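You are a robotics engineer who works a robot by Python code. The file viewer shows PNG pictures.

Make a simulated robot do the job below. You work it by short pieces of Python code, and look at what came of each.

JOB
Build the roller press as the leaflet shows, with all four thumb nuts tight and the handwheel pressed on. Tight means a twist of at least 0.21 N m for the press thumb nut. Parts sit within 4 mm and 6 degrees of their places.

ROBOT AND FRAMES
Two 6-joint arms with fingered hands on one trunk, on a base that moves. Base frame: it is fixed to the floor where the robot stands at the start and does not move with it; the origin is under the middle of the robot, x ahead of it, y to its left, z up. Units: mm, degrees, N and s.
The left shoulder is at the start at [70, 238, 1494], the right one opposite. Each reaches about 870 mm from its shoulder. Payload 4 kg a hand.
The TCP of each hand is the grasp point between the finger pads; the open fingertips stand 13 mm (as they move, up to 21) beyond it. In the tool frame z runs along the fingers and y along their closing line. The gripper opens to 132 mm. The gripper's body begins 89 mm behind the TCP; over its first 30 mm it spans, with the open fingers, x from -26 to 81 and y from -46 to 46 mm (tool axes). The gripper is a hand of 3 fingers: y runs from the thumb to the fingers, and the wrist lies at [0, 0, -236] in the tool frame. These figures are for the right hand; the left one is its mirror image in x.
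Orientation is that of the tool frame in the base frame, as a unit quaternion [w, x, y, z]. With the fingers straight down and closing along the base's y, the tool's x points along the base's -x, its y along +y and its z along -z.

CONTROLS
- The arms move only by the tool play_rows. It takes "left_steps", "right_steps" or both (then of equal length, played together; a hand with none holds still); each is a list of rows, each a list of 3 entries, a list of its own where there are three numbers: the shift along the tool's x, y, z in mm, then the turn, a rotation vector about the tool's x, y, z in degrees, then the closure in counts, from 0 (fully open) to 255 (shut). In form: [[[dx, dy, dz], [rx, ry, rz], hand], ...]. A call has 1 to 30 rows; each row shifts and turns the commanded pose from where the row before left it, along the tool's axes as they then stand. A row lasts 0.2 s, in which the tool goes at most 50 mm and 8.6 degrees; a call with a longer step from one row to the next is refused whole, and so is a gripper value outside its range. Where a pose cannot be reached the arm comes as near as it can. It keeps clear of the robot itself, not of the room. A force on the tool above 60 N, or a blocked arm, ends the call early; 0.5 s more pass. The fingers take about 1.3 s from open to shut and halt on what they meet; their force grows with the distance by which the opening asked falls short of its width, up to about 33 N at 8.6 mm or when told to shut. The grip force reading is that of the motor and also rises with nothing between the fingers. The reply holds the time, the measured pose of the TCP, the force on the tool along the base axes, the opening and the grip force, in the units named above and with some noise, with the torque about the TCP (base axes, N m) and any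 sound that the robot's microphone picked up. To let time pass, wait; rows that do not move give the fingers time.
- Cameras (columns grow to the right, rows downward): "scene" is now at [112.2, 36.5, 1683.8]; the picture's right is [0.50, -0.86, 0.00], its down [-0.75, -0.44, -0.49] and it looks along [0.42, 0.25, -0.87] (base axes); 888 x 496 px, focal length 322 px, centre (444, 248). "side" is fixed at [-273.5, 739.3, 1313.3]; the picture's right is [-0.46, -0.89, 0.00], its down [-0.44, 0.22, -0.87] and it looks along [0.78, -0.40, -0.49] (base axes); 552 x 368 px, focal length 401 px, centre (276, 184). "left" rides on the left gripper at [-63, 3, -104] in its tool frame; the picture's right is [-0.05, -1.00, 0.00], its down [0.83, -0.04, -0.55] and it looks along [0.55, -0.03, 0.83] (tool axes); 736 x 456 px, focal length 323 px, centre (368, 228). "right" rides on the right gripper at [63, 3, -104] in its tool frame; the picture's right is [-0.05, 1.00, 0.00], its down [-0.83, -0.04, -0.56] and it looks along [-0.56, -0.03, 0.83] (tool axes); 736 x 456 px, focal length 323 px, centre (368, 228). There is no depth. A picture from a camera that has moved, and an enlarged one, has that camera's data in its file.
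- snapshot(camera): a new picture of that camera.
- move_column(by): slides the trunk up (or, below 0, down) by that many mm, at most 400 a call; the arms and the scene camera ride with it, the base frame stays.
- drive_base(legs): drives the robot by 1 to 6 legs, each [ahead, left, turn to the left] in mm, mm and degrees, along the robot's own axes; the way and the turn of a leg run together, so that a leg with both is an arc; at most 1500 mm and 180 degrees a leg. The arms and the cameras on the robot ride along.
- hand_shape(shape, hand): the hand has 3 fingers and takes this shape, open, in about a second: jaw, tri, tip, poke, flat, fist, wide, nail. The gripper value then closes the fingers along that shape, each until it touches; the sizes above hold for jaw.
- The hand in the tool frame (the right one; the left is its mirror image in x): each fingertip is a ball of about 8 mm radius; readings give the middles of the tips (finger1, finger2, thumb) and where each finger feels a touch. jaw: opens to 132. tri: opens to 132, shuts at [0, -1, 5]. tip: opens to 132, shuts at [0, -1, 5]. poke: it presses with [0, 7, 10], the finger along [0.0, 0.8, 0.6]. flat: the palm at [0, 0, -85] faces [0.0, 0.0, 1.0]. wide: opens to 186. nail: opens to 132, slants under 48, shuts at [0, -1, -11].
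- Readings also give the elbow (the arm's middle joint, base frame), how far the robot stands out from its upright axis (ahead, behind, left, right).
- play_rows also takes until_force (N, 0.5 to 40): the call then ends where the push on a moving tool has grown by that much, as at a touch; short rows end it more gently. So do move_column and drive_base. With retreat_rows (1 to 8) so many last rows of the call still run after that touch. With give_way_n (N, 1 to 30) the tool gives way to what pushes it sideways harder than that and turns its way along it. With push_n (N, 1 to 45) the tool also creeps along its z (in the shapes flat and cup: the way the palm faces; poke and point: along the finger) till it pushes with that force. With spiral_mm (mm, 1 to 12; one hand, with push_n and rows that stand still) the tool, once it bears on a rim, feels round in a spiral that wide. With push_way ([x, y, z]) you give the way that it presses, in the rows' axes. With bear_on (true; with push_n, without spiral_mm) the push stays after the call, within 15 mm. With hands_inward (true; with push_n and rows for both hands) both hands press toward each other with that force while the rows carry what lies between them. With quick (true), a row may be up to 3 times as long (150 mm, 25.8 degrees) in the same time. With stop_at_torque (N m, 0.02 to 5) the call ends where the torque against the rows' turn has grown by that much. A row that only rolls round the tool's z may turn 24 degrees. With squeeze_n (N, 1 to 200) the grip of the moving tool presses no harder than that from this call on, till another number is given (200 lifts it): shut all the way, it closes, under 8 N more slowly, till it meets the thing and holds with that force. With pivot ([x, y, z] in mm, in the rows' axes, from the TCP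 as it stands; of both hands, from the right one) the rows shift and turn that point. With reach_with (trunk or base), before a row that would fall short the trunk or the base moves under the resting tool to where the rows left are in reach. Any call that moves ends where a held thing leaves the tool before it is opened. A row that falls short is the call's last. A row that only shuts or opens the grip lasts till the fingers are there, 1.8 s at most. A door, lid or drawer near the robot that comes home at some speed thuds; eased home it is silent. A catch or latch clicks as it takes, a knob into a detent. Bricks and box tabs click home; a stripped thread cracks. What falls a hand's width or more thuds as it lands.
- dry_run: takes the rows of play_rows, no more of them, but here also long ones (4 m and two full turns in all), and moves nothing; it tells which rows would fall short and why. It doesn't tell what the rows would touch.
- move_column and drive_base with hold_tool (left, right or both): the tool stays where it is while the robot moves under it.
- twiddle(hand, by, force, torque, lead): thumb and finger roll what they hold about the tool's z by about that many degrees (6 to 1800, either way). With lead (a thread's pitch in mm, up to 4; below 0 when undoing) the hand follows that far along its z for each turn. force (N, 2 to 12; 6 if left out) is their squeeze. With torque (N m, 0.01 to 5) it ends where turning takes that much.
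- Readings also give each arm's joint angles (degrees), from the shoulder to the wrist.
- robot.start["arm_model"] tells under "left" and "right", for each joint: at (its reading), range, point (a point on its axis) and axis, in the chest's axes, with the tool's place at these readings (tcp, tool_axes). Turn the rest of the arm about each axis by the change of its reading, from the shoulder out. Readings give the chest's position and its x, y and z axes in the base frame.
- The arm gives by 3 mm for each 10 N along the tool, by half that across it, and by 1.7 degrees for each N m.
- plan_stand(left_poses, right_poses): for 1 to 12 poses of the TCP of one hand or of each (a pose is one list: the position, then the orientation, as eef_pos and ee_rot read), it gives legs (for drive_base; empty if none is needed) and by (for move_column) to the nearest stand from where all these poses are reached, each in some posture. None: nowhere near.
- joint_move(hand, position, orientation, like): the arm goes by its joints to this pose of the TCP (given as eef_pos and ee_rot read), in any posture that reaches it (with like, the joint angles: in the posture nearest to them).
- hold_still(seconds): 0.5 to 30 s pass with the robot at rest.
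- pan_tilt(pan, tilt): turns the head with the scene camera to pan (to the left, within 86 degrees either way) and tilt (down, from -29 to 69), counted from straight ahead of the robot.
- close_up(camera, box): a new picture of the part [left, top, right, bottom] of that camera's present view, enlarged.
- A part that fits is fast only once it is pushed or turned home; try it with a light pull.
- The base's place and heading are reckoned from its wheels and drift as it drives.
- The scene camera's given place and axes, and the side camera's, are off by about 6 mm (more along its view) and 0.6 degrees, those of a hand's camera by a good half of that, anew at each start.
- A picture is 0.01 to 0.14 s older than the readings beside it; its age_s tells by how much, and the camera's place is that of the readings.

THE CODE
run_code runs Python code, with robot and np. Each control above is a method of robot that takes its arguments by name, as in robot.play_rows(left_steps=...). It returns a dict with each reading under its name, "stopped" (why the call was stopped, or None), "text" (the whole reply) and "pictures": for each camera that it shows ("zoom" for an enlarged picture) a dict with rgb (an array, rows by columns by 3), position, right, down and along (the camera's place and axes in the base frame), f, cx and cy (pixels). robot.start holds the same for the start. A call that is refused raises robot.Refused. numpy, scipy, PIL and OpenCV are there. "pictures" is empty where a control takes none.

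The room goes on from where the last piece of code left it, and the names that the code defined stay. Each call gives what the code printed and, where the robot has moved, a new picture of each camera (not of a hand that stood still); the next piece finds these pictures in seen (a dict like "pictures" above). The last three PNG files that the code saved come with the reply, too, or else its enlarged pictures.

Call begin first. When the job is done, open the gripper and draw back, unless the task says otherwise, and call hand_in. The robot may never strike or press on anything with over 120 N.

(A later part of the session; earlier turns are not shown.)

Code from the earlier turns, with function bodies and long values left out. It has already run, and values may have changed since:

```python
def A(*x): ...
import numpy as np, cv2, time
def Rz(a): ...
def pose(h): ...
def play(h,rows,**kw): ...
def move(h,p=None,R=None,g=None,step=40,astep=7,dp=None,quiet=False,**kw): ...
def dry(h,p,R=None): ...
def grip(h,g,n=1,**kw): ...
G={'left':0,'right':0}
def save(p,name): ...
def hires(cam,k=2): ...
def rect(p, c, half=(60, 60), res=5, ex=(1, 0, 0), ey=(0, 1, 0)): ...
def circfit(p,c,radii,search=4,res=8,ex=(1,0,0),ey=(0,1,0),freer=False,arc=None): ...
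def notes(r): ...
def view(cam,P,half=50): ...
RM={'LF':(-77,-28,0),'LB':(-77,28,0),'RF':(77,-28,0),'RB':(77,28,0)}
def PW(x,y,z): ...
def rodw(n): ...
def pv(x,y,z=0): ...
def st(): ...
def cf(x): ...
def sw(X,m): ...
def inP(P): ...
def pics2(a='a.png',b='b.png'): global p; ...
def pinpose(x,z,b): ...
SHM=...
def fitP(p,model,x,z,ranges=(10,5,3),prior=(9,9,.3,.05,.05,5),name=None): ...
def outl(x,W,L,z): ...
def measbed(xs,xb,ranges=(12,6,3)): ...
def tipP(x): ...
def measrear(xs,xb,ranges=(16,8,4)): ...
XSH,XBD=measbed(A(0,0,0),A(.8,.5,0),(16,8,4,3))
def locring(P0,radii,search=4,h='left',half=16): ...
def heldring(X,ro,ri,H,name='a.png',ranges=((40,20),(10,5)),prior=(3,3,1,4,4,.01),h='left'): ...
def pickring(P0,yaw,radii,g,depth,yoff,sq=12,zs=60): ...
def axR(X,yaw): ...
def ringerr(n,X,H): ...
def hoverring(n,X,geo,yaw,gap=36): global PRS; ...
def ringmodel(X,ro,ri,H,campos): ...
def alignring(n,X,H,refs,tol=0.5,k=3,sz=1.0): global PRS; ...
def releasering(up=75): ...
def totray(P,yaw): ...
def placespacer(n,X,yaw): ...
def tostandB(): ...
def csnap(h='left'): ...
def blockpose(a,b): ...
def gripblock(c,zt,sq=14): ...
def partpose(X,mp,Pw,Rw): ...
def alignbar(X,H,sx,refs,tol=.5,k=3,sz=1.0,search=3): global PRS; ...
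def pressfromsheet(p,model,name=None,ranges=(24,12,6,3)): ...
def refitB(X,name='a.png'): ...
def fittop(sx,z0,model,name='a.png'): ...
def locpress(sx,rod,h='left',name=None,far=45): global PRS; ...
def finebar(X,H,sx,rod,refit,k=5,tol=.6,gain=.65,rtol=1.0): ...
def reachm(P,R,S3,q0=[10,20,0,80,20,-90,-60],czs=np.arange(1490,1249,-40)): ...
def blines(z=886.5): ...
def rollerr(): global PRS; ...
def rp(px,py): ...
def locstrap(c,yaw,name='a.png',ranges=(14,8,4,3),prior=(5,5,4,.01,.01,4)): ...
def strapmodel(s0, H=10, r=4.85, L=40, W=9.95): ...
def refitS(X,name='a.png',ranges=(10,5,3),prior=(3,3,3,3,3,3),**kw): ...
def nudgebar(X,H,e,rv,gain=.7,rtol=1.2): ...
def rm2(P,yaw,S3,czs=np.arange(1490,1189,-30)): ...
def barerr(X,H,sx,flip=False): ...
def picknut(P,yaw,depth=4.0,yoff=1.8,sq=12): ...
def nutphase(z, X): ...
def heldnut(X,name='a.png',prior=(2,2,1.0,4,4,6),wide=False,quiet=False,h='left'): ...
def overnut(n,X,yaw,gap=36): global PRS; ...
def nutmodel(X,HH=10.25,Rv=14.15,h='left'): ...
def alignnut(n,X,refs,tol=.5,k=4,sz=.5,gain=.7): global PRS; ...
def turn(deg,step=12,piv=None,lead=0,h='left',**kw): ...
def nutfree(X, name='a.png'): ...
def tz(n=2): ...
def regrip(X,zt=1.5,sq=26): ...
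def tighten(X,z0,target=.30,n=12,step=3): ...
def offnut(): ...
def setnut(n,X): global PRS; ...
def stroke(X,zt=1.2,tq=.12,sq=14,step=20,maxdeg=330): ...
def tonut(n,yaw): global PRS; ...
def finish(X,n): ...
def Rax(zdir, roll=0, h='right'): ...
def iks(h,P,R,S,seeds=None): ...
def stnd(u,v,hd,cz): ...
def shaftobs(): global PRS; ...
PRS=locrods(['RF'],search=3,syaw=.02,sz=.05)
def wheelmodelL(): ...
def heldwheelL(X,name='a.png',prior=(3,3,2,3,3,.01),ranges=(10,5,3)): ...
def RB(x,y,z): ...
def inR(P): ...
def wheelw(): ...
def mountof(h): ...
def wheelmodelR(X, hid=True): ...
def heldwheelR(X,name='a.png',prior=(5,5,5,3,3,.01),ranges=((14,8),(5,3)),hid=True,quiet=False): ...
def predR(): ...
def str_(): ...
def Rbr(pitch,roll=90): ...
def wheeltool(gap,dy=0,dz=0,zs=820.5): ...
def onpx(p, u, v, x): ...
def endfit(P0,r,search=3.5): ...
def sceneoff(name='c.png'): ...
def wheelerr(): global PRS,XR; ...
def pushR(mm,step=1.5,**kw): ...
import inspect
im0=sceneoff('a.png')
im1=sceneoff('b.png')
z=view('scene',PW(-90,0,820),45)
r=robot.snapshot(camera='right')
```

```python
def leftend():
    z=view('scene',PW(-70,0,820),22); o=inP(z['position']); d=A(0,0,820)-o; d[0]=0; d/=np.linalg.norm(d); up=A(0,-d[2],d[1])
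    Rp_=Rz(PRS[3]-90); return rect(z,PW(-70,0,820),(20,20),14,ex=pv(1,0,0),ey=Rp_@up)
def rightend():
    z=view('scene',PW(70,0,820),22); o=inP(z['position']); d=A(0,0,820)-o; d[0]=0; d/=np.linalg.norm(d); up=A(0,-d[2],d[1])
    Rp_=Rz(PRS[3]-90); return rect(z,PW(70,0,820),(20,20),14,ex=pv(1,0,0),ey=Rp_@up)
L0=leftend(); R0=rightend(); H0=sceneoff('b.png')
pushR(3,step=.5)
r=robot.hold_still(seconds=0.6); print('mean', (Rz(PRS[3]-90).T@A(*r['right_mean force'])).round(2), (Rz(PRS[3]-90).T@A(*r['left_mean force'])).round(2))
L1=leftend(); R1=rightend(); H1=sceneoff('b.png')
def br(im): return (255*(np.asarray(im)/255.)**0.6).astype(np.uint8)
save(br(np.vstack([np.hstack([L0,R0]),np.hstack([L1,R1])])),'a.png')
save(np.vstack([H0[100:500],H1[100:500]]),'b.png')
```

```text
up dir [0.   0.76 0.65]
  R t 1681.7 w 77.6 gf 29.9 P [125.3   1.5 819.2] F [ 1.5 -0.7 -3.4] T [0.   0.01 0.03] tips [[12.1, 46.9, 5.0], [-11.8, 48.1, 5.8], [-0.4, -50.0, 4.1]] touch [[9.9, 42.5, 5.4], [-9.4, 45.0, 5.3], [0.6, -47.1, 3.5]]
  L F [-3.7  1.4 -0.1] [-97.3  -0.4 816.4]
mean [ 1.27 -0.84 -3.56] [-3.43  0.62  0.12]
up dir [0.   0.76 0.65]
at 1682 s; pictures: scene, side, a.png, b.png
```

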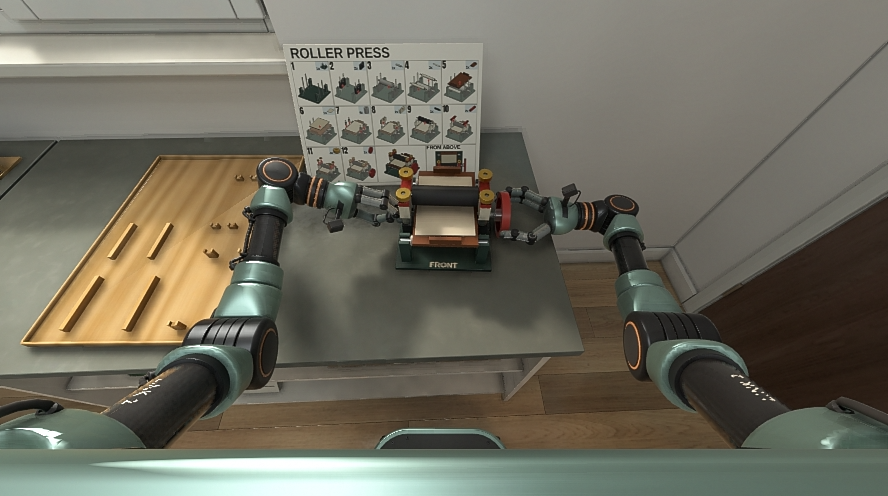

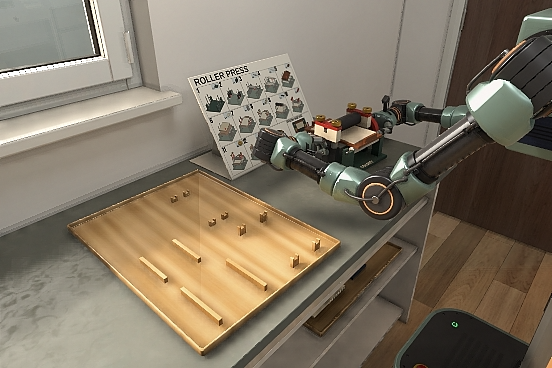

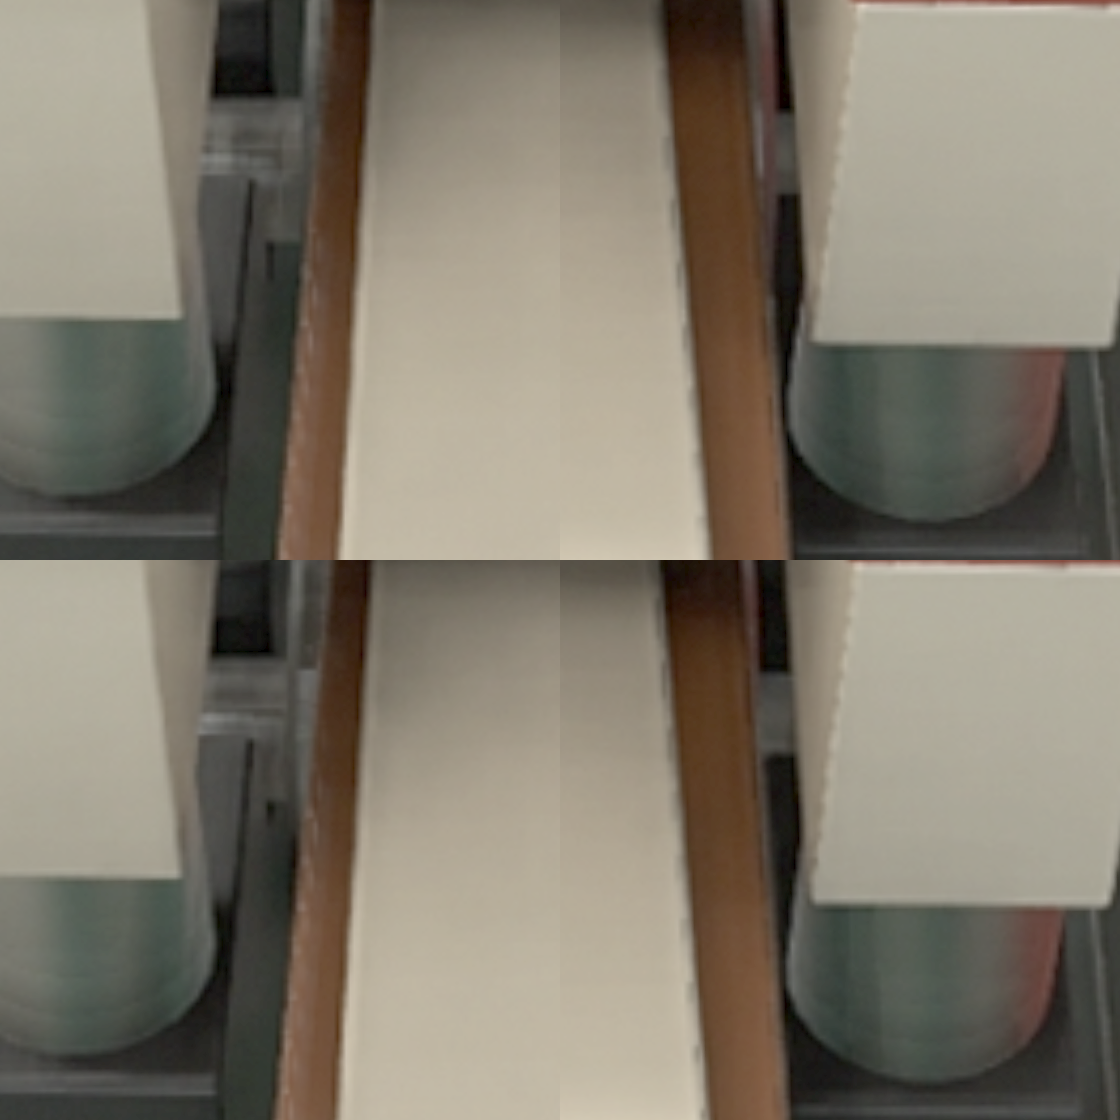

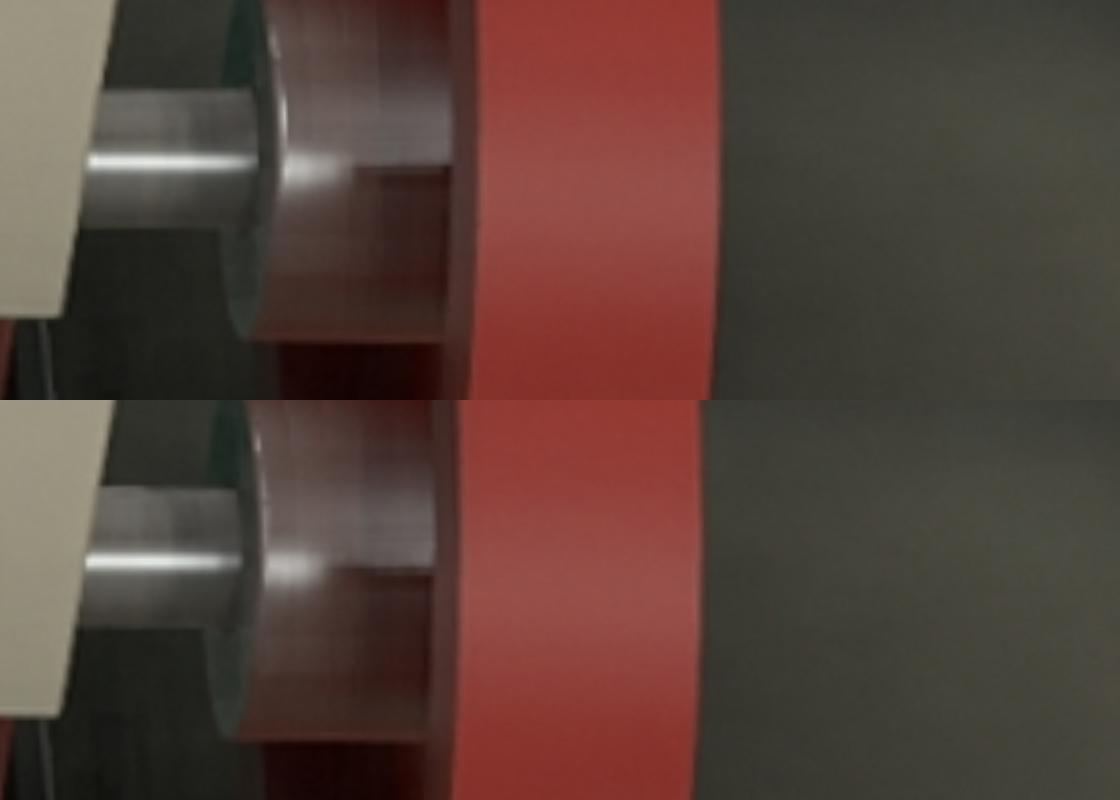

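```python
z=view('scene',PW(0,0,840),130); print(inP(z['position']).round(1)); save(z['rgb'],'a.png')
print(XSH,XBD)
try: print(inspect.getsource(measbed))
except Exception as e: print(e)
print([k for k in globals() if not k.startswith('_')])
```

```text
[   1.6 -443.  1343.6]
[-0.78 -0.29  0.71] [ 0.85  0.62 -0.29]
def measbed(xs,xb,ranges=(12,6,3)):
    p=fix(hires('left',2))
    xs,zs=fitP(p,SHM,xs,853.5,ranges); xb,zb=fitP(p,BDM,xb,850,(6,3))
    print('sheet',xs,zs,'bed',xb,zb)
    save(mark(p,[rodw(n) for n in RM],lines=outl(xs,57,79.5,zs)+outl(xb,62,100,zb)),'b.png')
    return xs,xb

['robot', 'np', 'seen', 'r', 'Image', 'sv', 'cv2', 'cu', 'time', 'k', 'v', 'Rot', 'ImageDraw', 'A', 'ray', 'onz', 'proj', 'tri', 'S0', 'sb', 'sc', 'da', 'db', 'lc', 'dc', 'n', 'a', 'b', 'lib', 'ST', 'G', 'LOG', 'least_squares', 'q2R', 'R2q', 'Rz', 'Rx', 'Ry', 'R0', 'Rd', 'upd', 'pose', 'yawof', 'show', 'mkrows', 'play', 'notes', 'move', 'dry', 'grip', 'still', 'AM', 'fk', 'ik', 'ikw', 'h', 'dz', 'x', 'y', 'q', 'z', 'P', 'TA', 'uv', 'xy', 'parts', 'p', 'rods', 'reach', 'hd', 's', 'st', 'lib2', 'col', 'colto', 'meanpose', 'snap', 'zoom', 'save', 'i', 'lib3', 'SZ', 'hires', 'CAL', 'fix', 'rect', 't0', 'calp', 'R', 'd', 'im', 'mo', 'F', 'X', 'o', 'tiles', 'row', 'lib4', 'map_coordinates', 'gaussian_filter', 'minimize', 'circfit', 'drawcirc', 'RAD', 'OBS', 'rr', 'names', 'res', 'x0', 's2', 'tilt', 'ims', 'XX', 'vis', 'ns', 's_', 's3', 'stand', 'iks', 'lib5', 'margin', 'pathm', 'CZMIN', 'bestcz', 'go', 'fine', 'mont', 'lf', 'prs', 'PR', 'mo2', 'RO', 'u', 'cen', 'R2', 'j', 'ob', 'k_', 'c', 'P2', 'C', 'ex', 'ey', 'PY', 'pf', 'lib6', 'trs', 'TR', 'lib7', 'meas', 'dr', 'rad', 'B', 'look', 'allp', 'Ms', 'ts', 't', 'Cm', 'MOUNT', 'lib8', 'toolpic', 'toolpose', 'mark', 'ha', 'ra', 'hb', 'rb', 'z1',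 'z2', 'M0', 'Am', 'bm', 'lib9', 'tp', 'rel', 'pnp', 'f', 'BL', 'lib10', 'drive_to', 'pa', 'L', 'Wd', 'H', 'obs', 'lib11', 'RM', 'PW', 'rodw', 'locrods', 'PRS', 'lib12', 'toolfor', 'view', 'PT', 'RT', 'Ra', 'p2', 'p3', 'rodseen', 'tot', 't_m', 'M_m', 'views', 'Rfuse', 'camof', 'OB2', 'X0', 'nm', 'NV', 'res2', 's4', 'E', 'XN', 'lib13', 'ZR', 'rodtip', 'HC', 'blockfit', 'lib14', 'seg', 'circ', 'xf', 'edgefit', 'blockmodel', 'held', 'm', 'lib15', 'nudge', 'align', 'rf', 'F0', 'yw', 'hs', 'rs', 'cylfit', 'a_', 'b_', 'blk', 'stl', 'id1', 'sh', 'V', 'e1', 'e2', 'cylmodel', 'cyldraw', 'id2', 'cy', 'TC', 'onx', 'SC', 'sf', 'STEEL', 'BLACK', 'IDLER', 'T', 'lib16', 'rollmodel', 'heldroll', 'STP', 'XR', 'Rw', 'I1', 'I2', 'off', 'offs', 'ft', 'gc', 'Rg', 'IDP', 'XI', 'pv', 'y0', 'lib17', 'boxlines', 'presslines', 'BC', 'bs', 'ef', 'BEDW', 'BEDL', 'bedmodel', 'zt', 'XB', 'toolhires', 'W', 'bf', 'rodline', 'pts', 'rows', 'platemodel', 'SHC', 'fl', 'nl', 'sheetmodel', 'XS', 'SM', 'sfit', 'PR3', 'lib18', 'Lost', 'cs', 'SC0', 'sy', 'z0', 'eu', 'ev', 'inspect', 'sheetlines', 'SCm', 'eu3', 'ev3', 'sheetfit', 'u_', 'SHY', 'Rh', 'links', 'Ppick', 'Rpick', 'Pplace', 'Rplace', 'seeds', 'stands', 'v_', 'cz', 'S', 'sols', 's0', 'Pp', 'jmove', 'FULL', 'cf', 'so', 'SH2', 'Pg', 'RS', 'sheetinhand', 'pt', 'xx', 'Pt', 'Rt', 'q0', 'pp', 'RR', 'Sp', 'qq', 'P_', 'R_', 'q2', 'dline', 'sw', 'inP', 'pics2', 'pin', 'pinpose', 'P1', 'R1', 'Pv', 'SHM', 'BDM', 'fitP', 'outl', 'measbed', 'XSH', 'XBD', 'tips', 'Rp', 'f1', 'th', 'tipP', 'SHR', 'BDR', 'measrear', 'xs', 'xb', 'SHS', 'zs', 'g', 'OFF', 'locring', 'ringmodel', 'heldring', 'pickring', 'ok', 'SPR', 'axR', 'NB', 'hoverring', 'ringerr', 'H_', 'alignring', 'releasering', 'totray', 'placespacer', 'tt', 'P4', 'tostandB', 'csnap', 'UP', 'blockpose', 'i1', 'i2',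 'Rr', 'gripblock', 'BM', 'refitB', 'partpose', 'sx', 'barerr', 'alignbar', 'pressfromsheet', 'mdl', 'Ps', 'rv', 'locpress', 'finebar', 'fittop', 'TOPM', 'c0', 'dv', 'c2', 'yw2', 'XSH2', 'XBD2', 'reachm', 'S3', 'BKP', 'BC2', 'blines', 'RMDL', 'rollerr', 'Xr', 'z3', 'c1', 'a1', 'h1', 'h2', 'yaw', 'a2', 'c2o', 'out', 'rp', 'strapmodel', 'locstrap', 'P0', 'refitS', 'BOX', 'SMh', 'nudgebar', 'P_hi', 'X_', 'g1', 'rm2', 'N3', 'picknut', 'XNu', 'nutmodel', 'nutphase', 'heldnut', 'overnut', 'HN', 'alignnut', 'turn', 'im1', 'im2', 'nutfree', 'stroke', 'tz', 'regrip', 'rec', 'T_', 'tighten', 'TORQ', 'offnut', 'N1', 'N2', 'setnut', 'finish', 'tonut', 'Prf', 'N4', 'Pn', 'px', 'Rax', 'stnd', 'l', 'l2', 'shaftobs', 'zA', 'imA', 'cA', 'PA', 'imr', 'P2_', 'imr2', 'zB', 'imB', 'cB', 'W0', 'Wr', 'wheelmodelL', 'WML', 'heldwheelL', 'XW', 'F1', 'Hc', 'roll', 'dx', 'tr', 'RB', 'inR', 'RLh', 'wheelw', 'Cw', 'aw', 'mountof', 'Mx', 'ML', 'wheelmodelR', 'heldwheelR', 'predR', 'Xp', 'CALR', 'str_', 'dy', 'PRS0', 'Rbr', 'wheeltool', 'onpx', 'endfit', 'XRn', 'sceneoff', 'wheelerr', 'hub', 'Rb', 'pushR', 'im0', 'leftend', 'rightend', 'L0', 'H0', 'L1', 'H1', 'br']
at 1682 s; pictures: a.png
```

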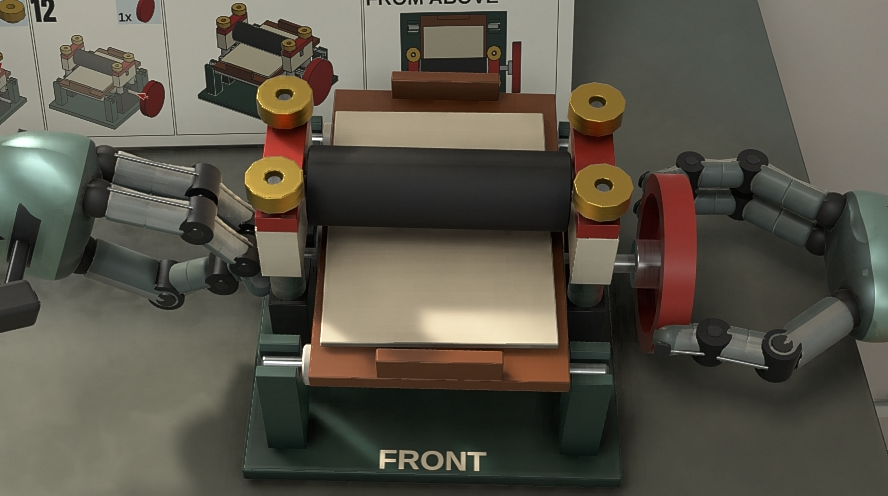

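```python
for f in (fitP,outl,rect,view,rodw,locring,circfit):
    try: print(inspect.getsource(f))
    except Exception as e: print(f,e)
print(RM); print(np.array(SHM[0]).shape if hasattr(SHM,'__len__') else SHM)
```

```text
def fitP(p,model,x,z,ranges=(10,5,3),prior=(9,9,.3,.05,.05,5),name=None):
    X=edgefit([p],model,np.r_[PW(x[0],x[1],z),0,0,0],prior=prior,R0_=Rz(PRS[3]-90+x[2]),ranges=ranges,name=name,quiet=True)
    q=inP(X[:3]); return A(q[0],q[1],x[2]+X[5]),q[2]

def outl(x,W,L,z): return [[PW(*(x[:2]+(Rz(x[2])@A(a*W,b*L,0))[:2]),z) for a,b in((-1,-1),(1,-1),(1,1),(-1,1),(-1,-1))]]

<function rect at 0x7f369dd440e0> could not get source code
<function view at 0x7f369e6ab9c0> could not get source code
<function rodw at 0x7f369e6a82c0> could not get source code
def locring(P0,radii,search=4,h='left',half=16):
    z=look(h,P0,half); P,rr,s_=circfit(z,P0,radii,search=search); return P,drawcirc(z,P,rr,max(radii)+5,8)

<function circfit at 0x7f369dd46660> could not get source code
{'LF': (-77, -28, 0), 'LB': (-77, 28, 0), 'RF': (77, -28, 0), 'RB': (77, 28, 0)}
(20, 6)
at 1682 s; pictures: none, as the robot has not moved
```

```python
z=view('scene',PW(0,0,850),115)
imb=rect(z,PW(0,0,850),(105,115),5,ex=pv(1,0,0),ey=pv(0,1,0)); save(imb,'a.png'); print(np.asarray(imb).shape)
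imn=rect(z,PW(0,0,909),(105,50),5,ex=pv(1,0,0),ey=pv(0,1,0)); save(imn,'b.png')
```

```text
(1150, 1050, 3)
at 1682 s; pictures: a.png, b.png
```

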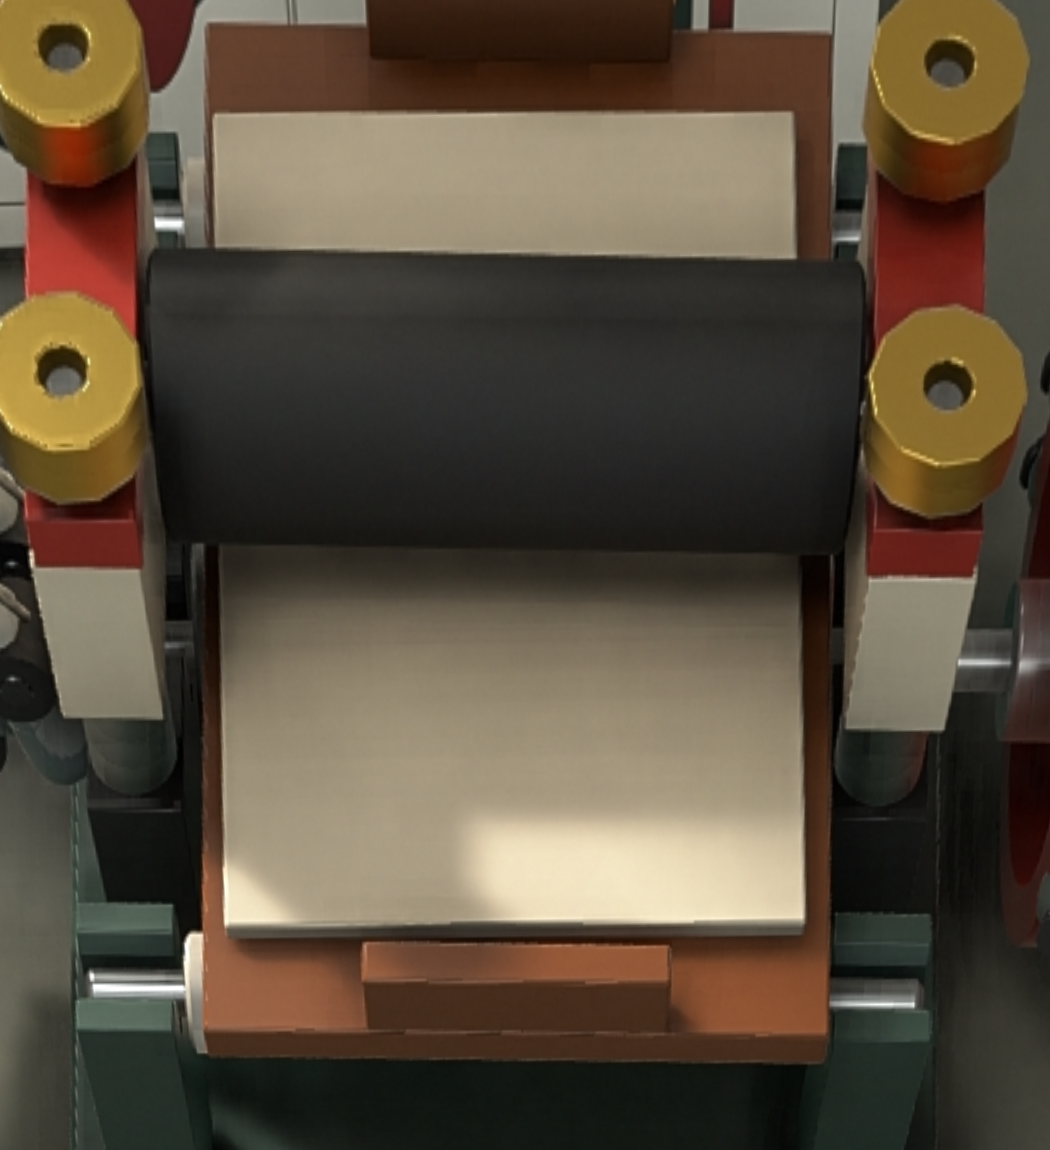

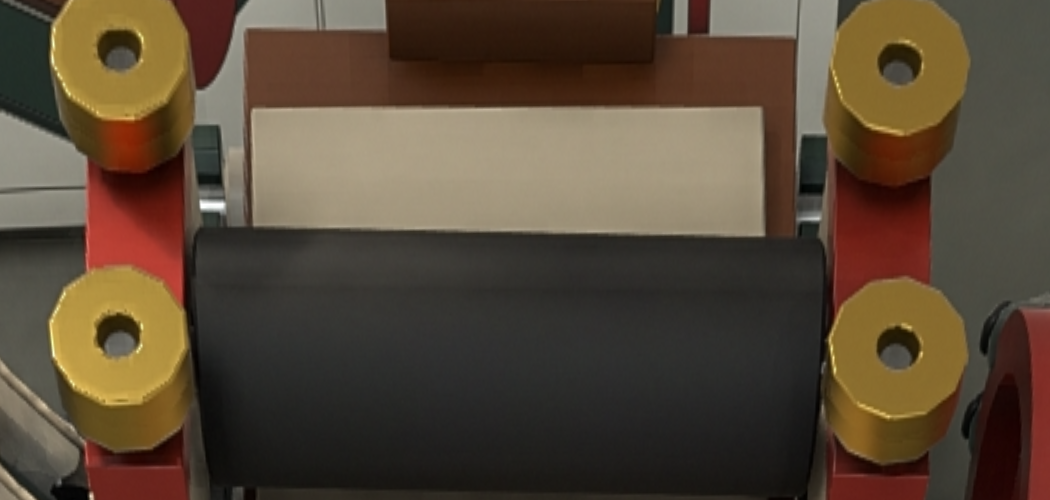

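```python
pushR(2,step=.5)
r=robot.hold_still(seconds=0.6); print('mean', (Rz(PRS[3]-90).T@A(*r['right_mean force'])).round(2), (Rz(PRS[3]-90).T@A(*r['left_mean force'])).round(2))
L2=leftend(); R2_=rightend(); H2=sceneoff('b.png')
save(br(np.vstack([np.hstack([L1,R1]),np.hstack([L2,R2_])])),'a.png')
save(np.vstack([H1[100:500],H2[100:500]]),'b.png')
```

```text
R t 1683.6 w 77.6 gf 29.7 P [122.7   1.8 819.7] F [ 1.2  1.  -4. ] T [0.02 0.   0.  ] tips [[12.1, 46.9, 5.0], [-11.8, 48.1, 5.8], [-0.4, -50.0, 4.1]] touch [[9.6, 43.1, 4.3], [-9.3, 45.6, 4.6], [1.0, -46.2, 4.2]]
  L F [-4.5  0.8  0.2] [-98.1  -0.  816.2]
mean [ 0.85 -0.42 -3.51] [-3.35 -0.26 -0.35]
up dir [0.   0.76 0.65]
at 1685 s; pictures: scene, side, a.png, b.png
```

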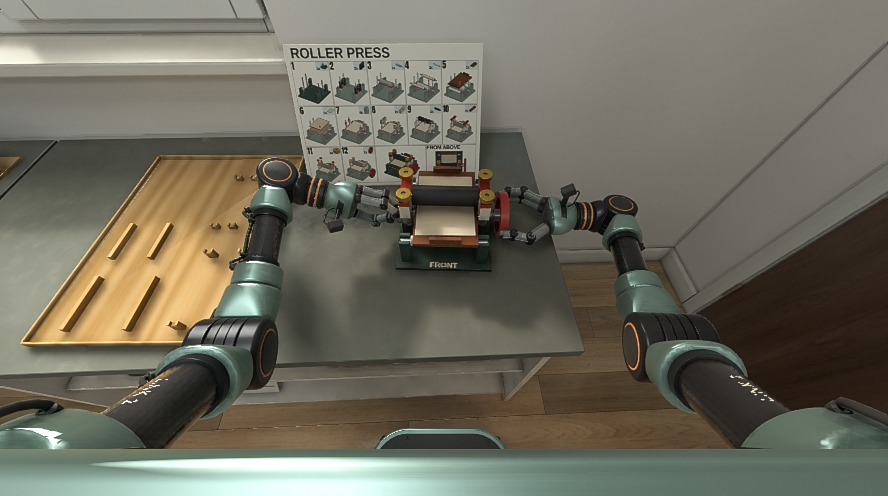

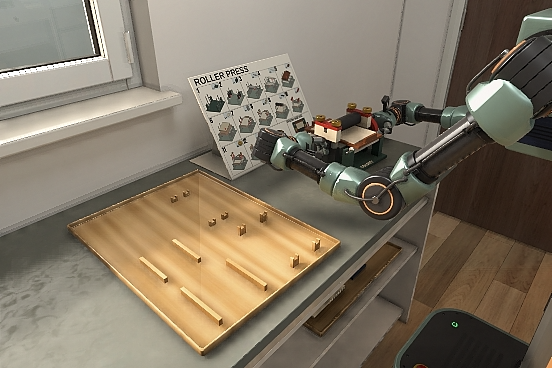

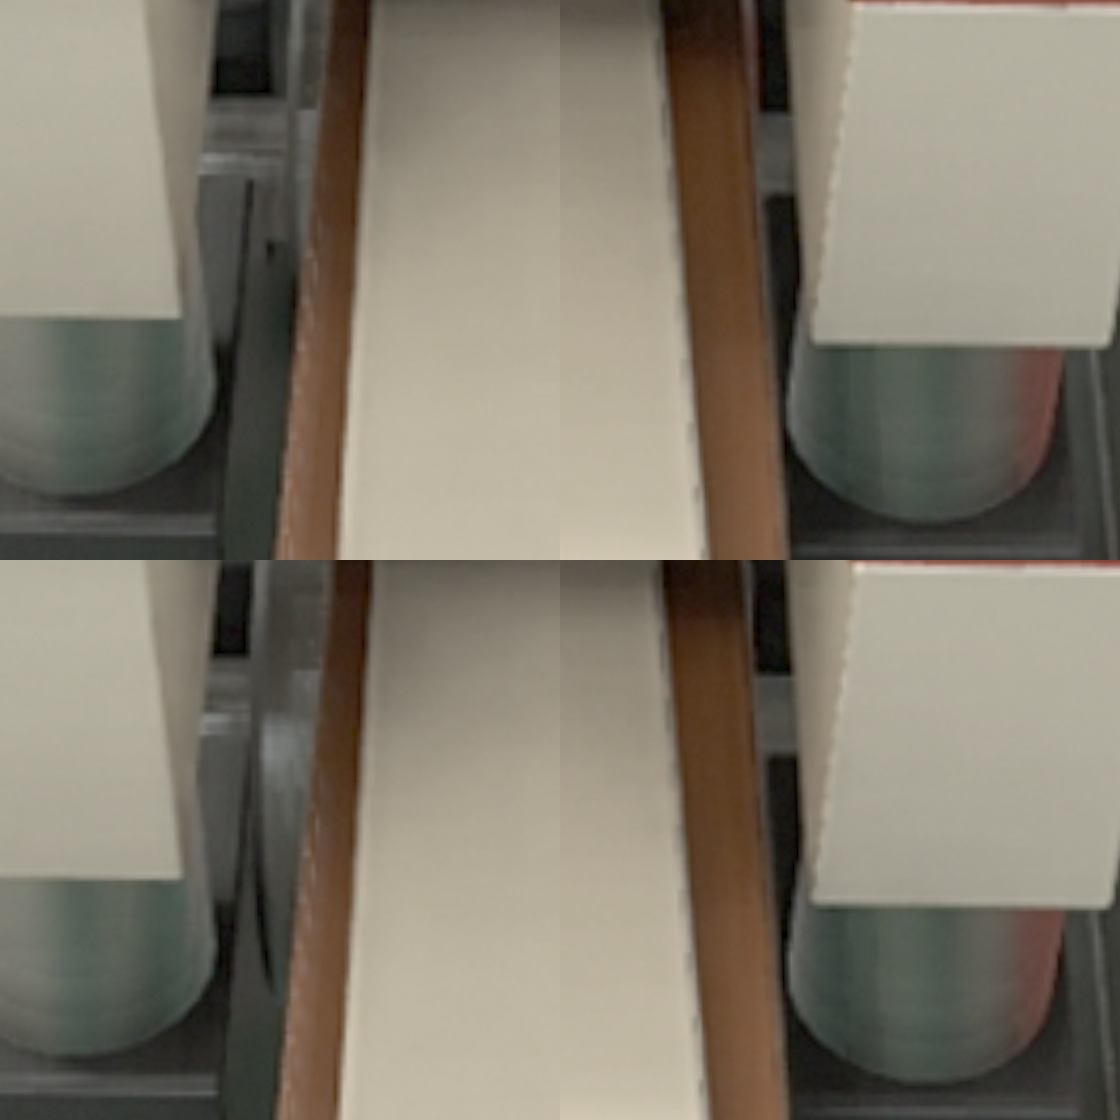

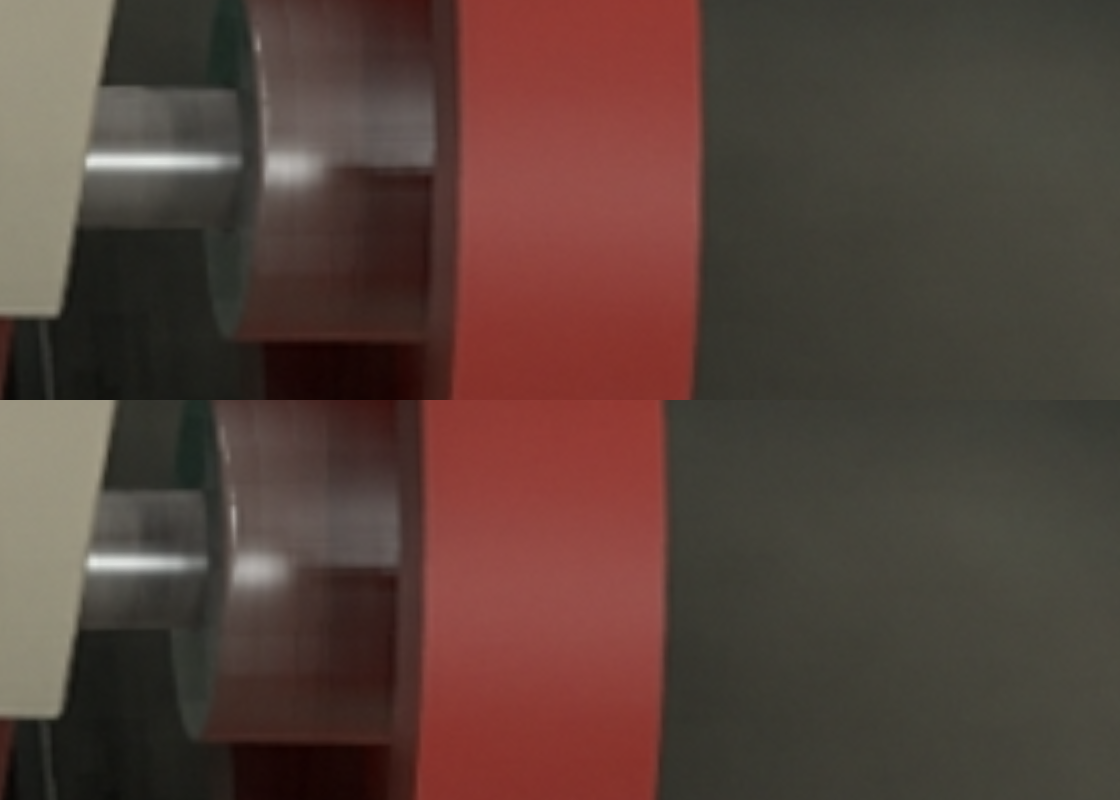

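```python
pushR(-2.5,step=.5)
t,R=pose('right'); d=R.T@A(0,0,-.6)
r=play('right',[[[float(x) for x in d/2],[0,0,0],G['right']]]*2); notes(r); str_()
r=robot.hold_still(seconds=0.6); print('mean', (Rz(PRS[3]-90).T@A(*r['right_mean force'])).round(2), (Rz(PRS[3]-90).T@A(*r['left_mean force'])).round(2))
L3=leftend(); R3_=rightend(); H3=sceneoff('b.png')
save(br(np.vstack([np.hstack([L2,R2_]),np.hstack([L3,R3_])])),'a.png')
save(np.vstack([H2[100:500],H3[100:500]]),'b.png')
```

```text
R t 1686.4 w 77.6 gf 29.9 P [125.5   1.8 818.4] F [-2.2 -0.6 -3.4] T [0.02 0.02 0.02] tips [[12.1, 46.9, 5.0], [-11.8, 48.1, 5.8], [-0.4, -50.0, 4.1]] touch [[10.0, 43.4, 4.4], [-8.5, 43.9, 5.1], [1.4, -47.0, 4.5]]
  L F [-3.  -1.3  0. ] [-97.9  -1.2 817.3]
  R t 1687.0 w 77.6 gf 29.7 P [125.9   1.9 818.3] F [-2.5 -3.  -2.4] T [0.   0.   0.05] tips [[12.1, 46.9, 5.0], [-11.8, 48.1, 5.8], [-0.4, -50.0, 4.1]] touch [[9.3, 43.4, 5.3], [-9.2, 44.2, 5.2], [0.9, -47.4, 3.7]]
mean [-1.11 -1.28 -1.52] [-2.69 -0.02  0.13]
up dir [0.   0.76 0.65]
at 1688 s; pictures: scene, right, side, a.png, b.png
```

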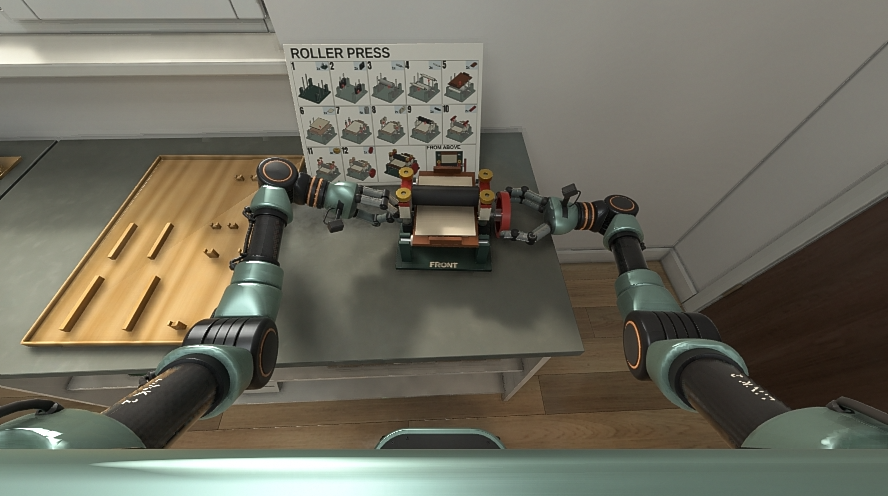

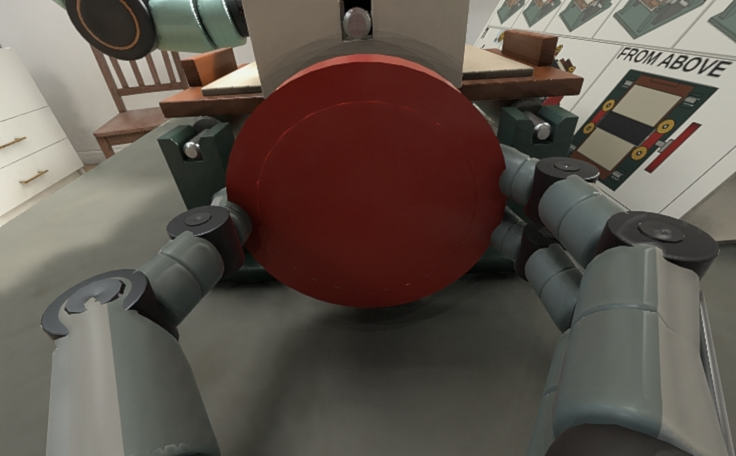

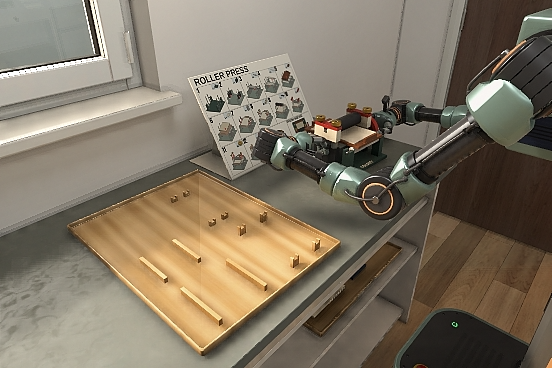

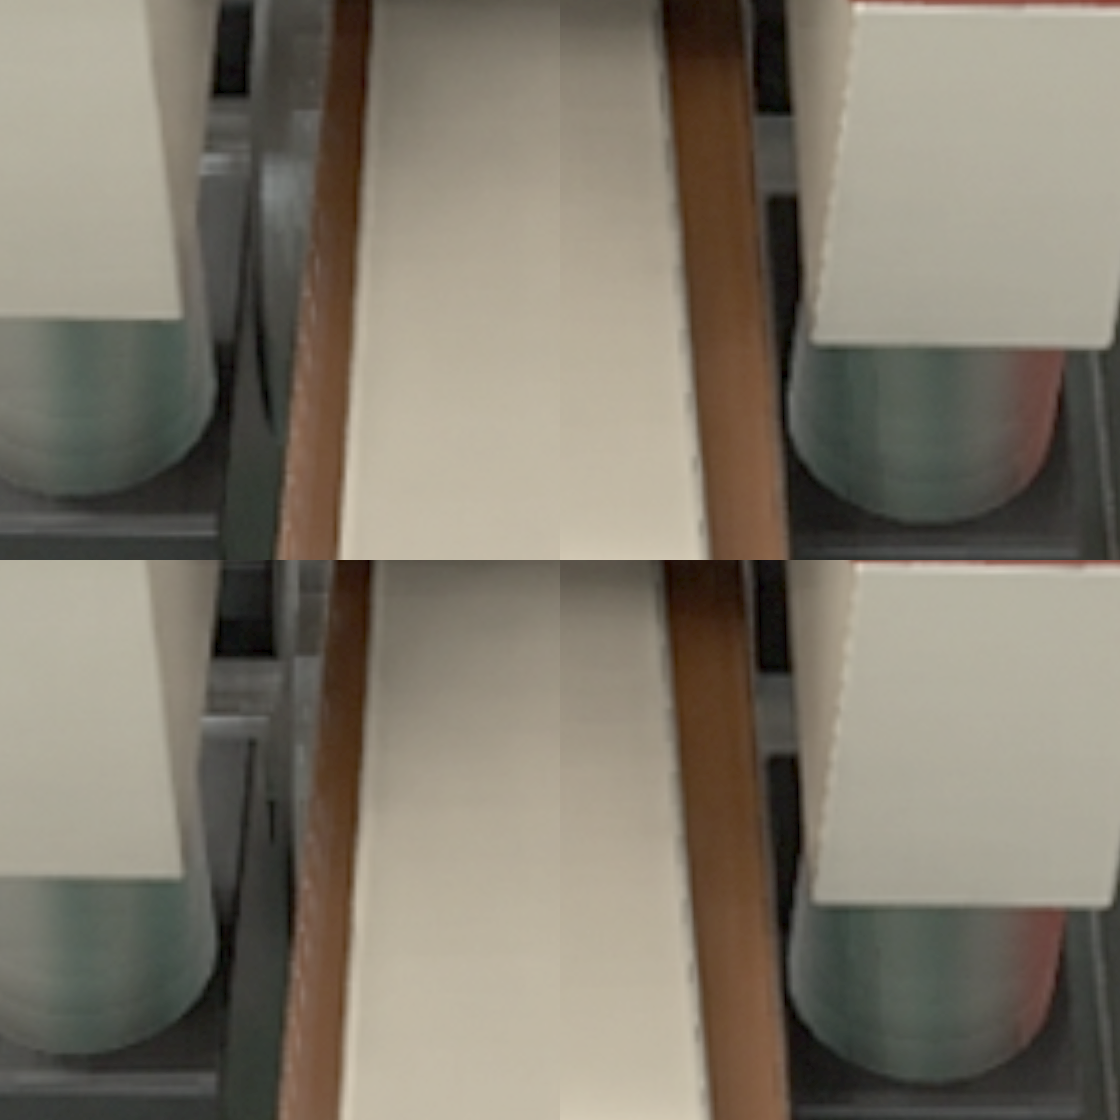

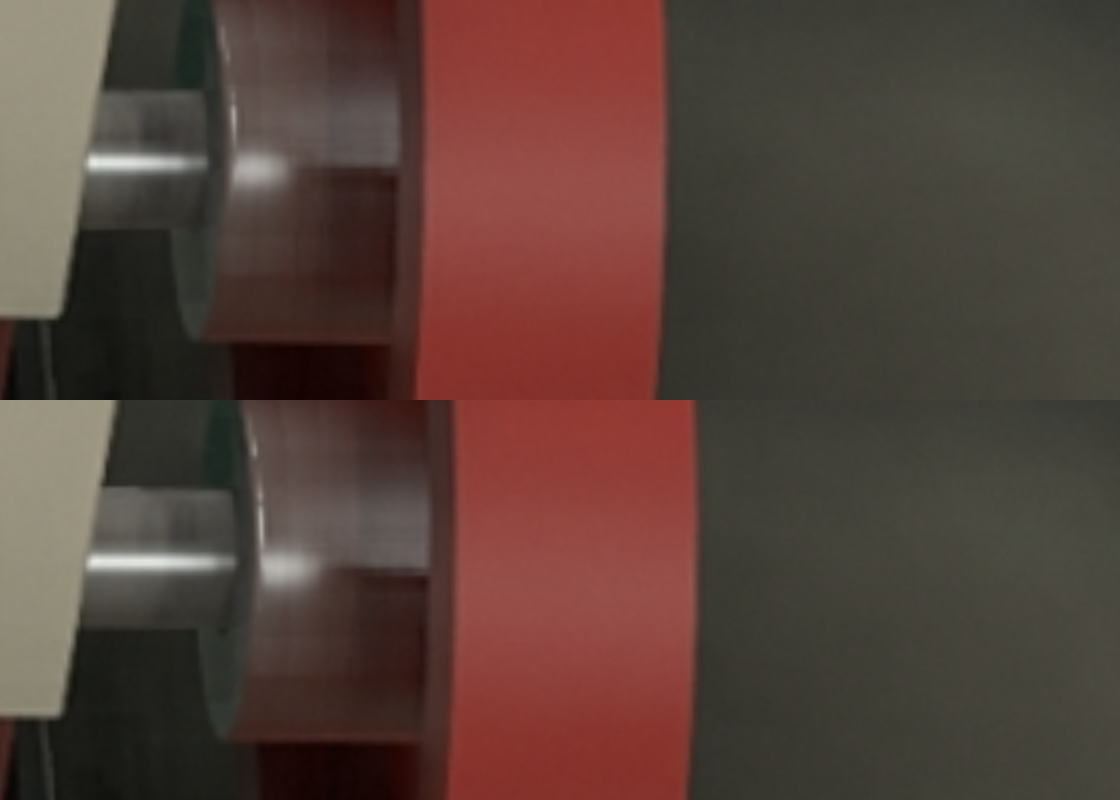

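```python
rows=[[[0,0,0],[0,0,0],g] for g in (120,110,100,90,80,70,55,40,30,30)]
r=play('right',rows); G['right']=30; notes(r); str_()
r=robot.hold_still(seconds=0.6); print('mean', (Rz(PRS[3]-90).T@A(*r['right_mean force'])).round(2), (Rz(PRS[3]-90).T@A(*r['left_mean force'])).round(2))
H4=sceneoff('b.png'); save(np.vstack([H3[100:500],H4[100:500]]),'b.png')
```

```text
R t 1691.3 w 114.3 gf 0.1 P [124.4   2.2 818.4] F [-0.4 -0.2  0.1] T [ 0.01 -0.01  0.01] tips [[12.7, 65.3, 5.3], [-11.5, 66.1, 4.4], [-0.6, -67.4, 3.8]] touch None
mean [ 0.01 -0.12 -0.08] [-2.98  0.38 -0.17]
up dir [0.   0.76 0.65]
at 1692 s; pictures: scene, right, side, b.png
```

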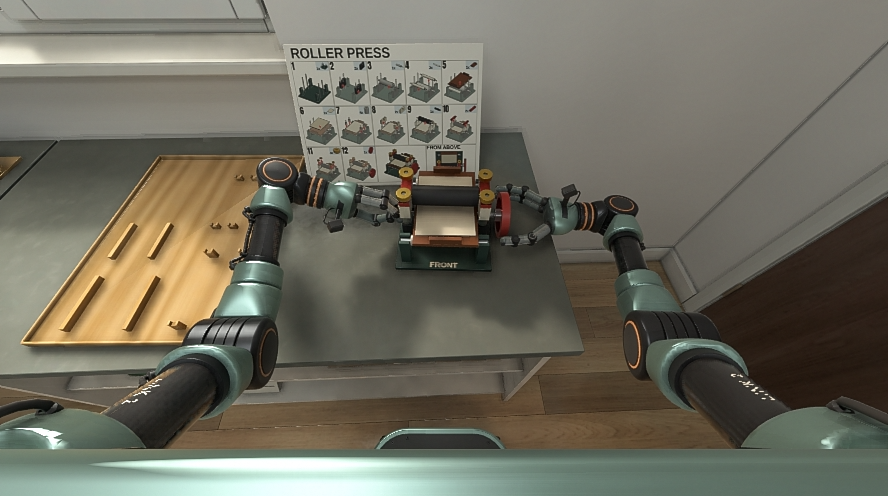

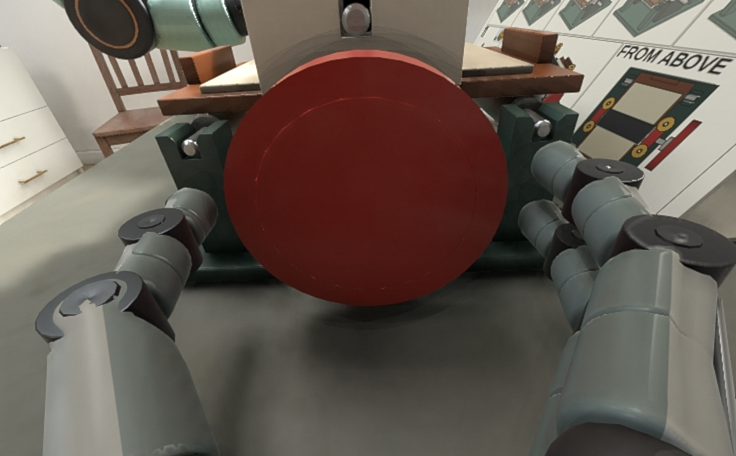

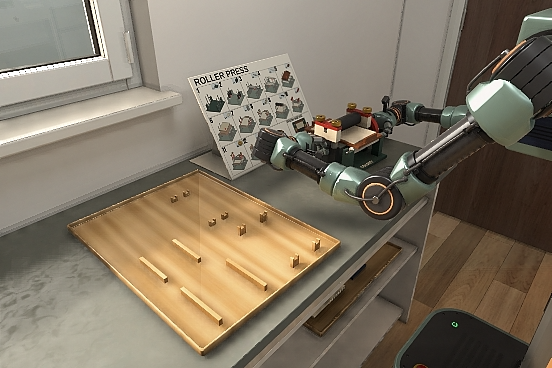

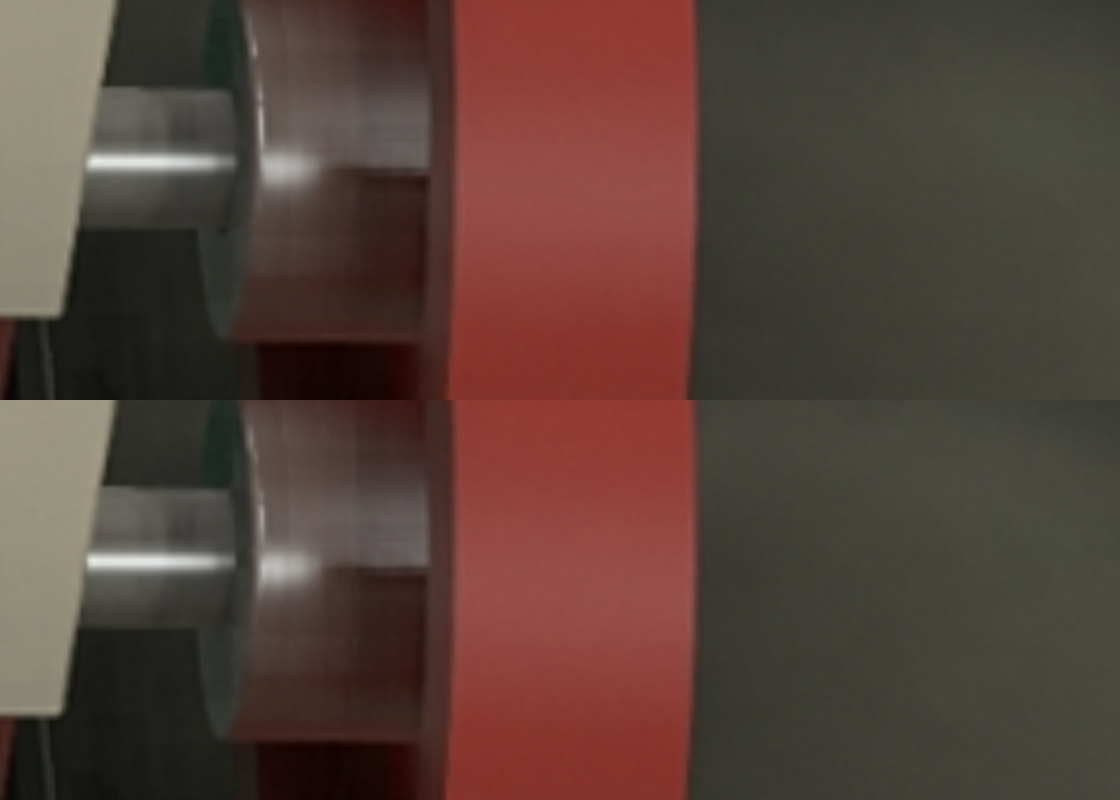

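```python
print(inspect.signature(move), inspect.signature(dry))
tR,RR_=pose('right'); tL,RL_=pose('left')
print(dry('right',tR+pv(55,0,0),RR_)); print(dry('left',tL+pv(-45,0,10),RL_))
```

```text
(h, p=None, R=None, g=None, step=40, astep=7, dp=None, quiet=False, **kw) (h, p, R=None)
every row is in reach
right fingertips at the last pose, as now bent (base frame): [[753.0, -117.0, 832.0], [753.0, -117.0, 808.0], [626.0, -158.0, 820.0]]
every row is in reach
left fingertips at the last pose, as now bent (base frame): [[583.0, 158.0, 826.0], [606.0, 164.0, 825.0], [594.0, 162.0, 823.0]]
at 1692 s; pictures: scene, side
```

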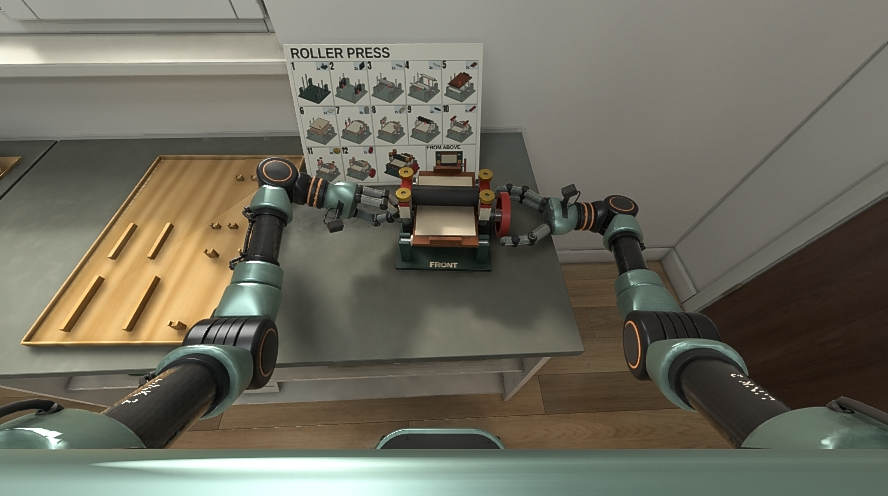

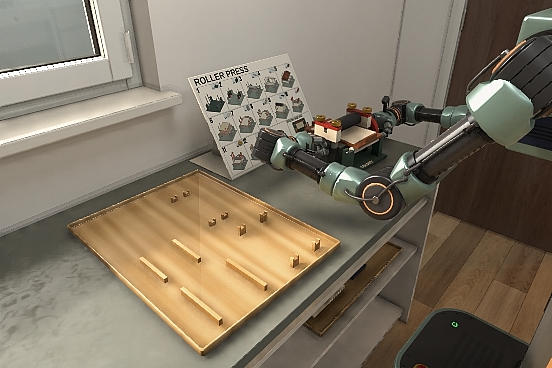

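```python
r=move('right',tR+pv(55,0,0),RR_,step=8); str_()
r=move('left',tL+pv(-45,0,10),RL_,step=8); st()
save(hires('left',2)['rgb'],'a.png'); save(hires('right',2)['rgb'],'b.png')
```

```text
right t 1694.6 p [ 693.3 -142.6  820.5] yaw -81.3 z [-0.3   0.95 -0.01] F [0.8, -0.4, 0.2] T [-0.03, -0.01, -0.01] w 114.3 gf 0.1 stop None
  R t 1694.6 w 114.3 gf 0.1 P [180.6   2.3 819.7] F [0.6 0.6 0.2] T [ 0.   -0.03 -0.01] tips [[12.7, 65.3, 5.3], [-11.5, 66.1, 4.4], [-0.6, -67.4, 3.8]] touch None
left t 1696.3 p [594.2 163.4 826.9] yaw -162.5 z [ 0.28 -0.88 -0.38] F [0.5, -0.4, -1.0] T [0.02, -0.01, 0.02] w 0.0 gf 30.4 stop None
  t 1696.3 w 0.0 gf 30.4 z 826.9 F [0.5, -0.4, -1.0] tips [[-12.0, -0.9, 2.2], [11.6, -0.6, 4.2], [-0.8, -1.6, 1.8]] touch None
at 1699 s; pictures: scene, right, left, side, a.png, b.png
```

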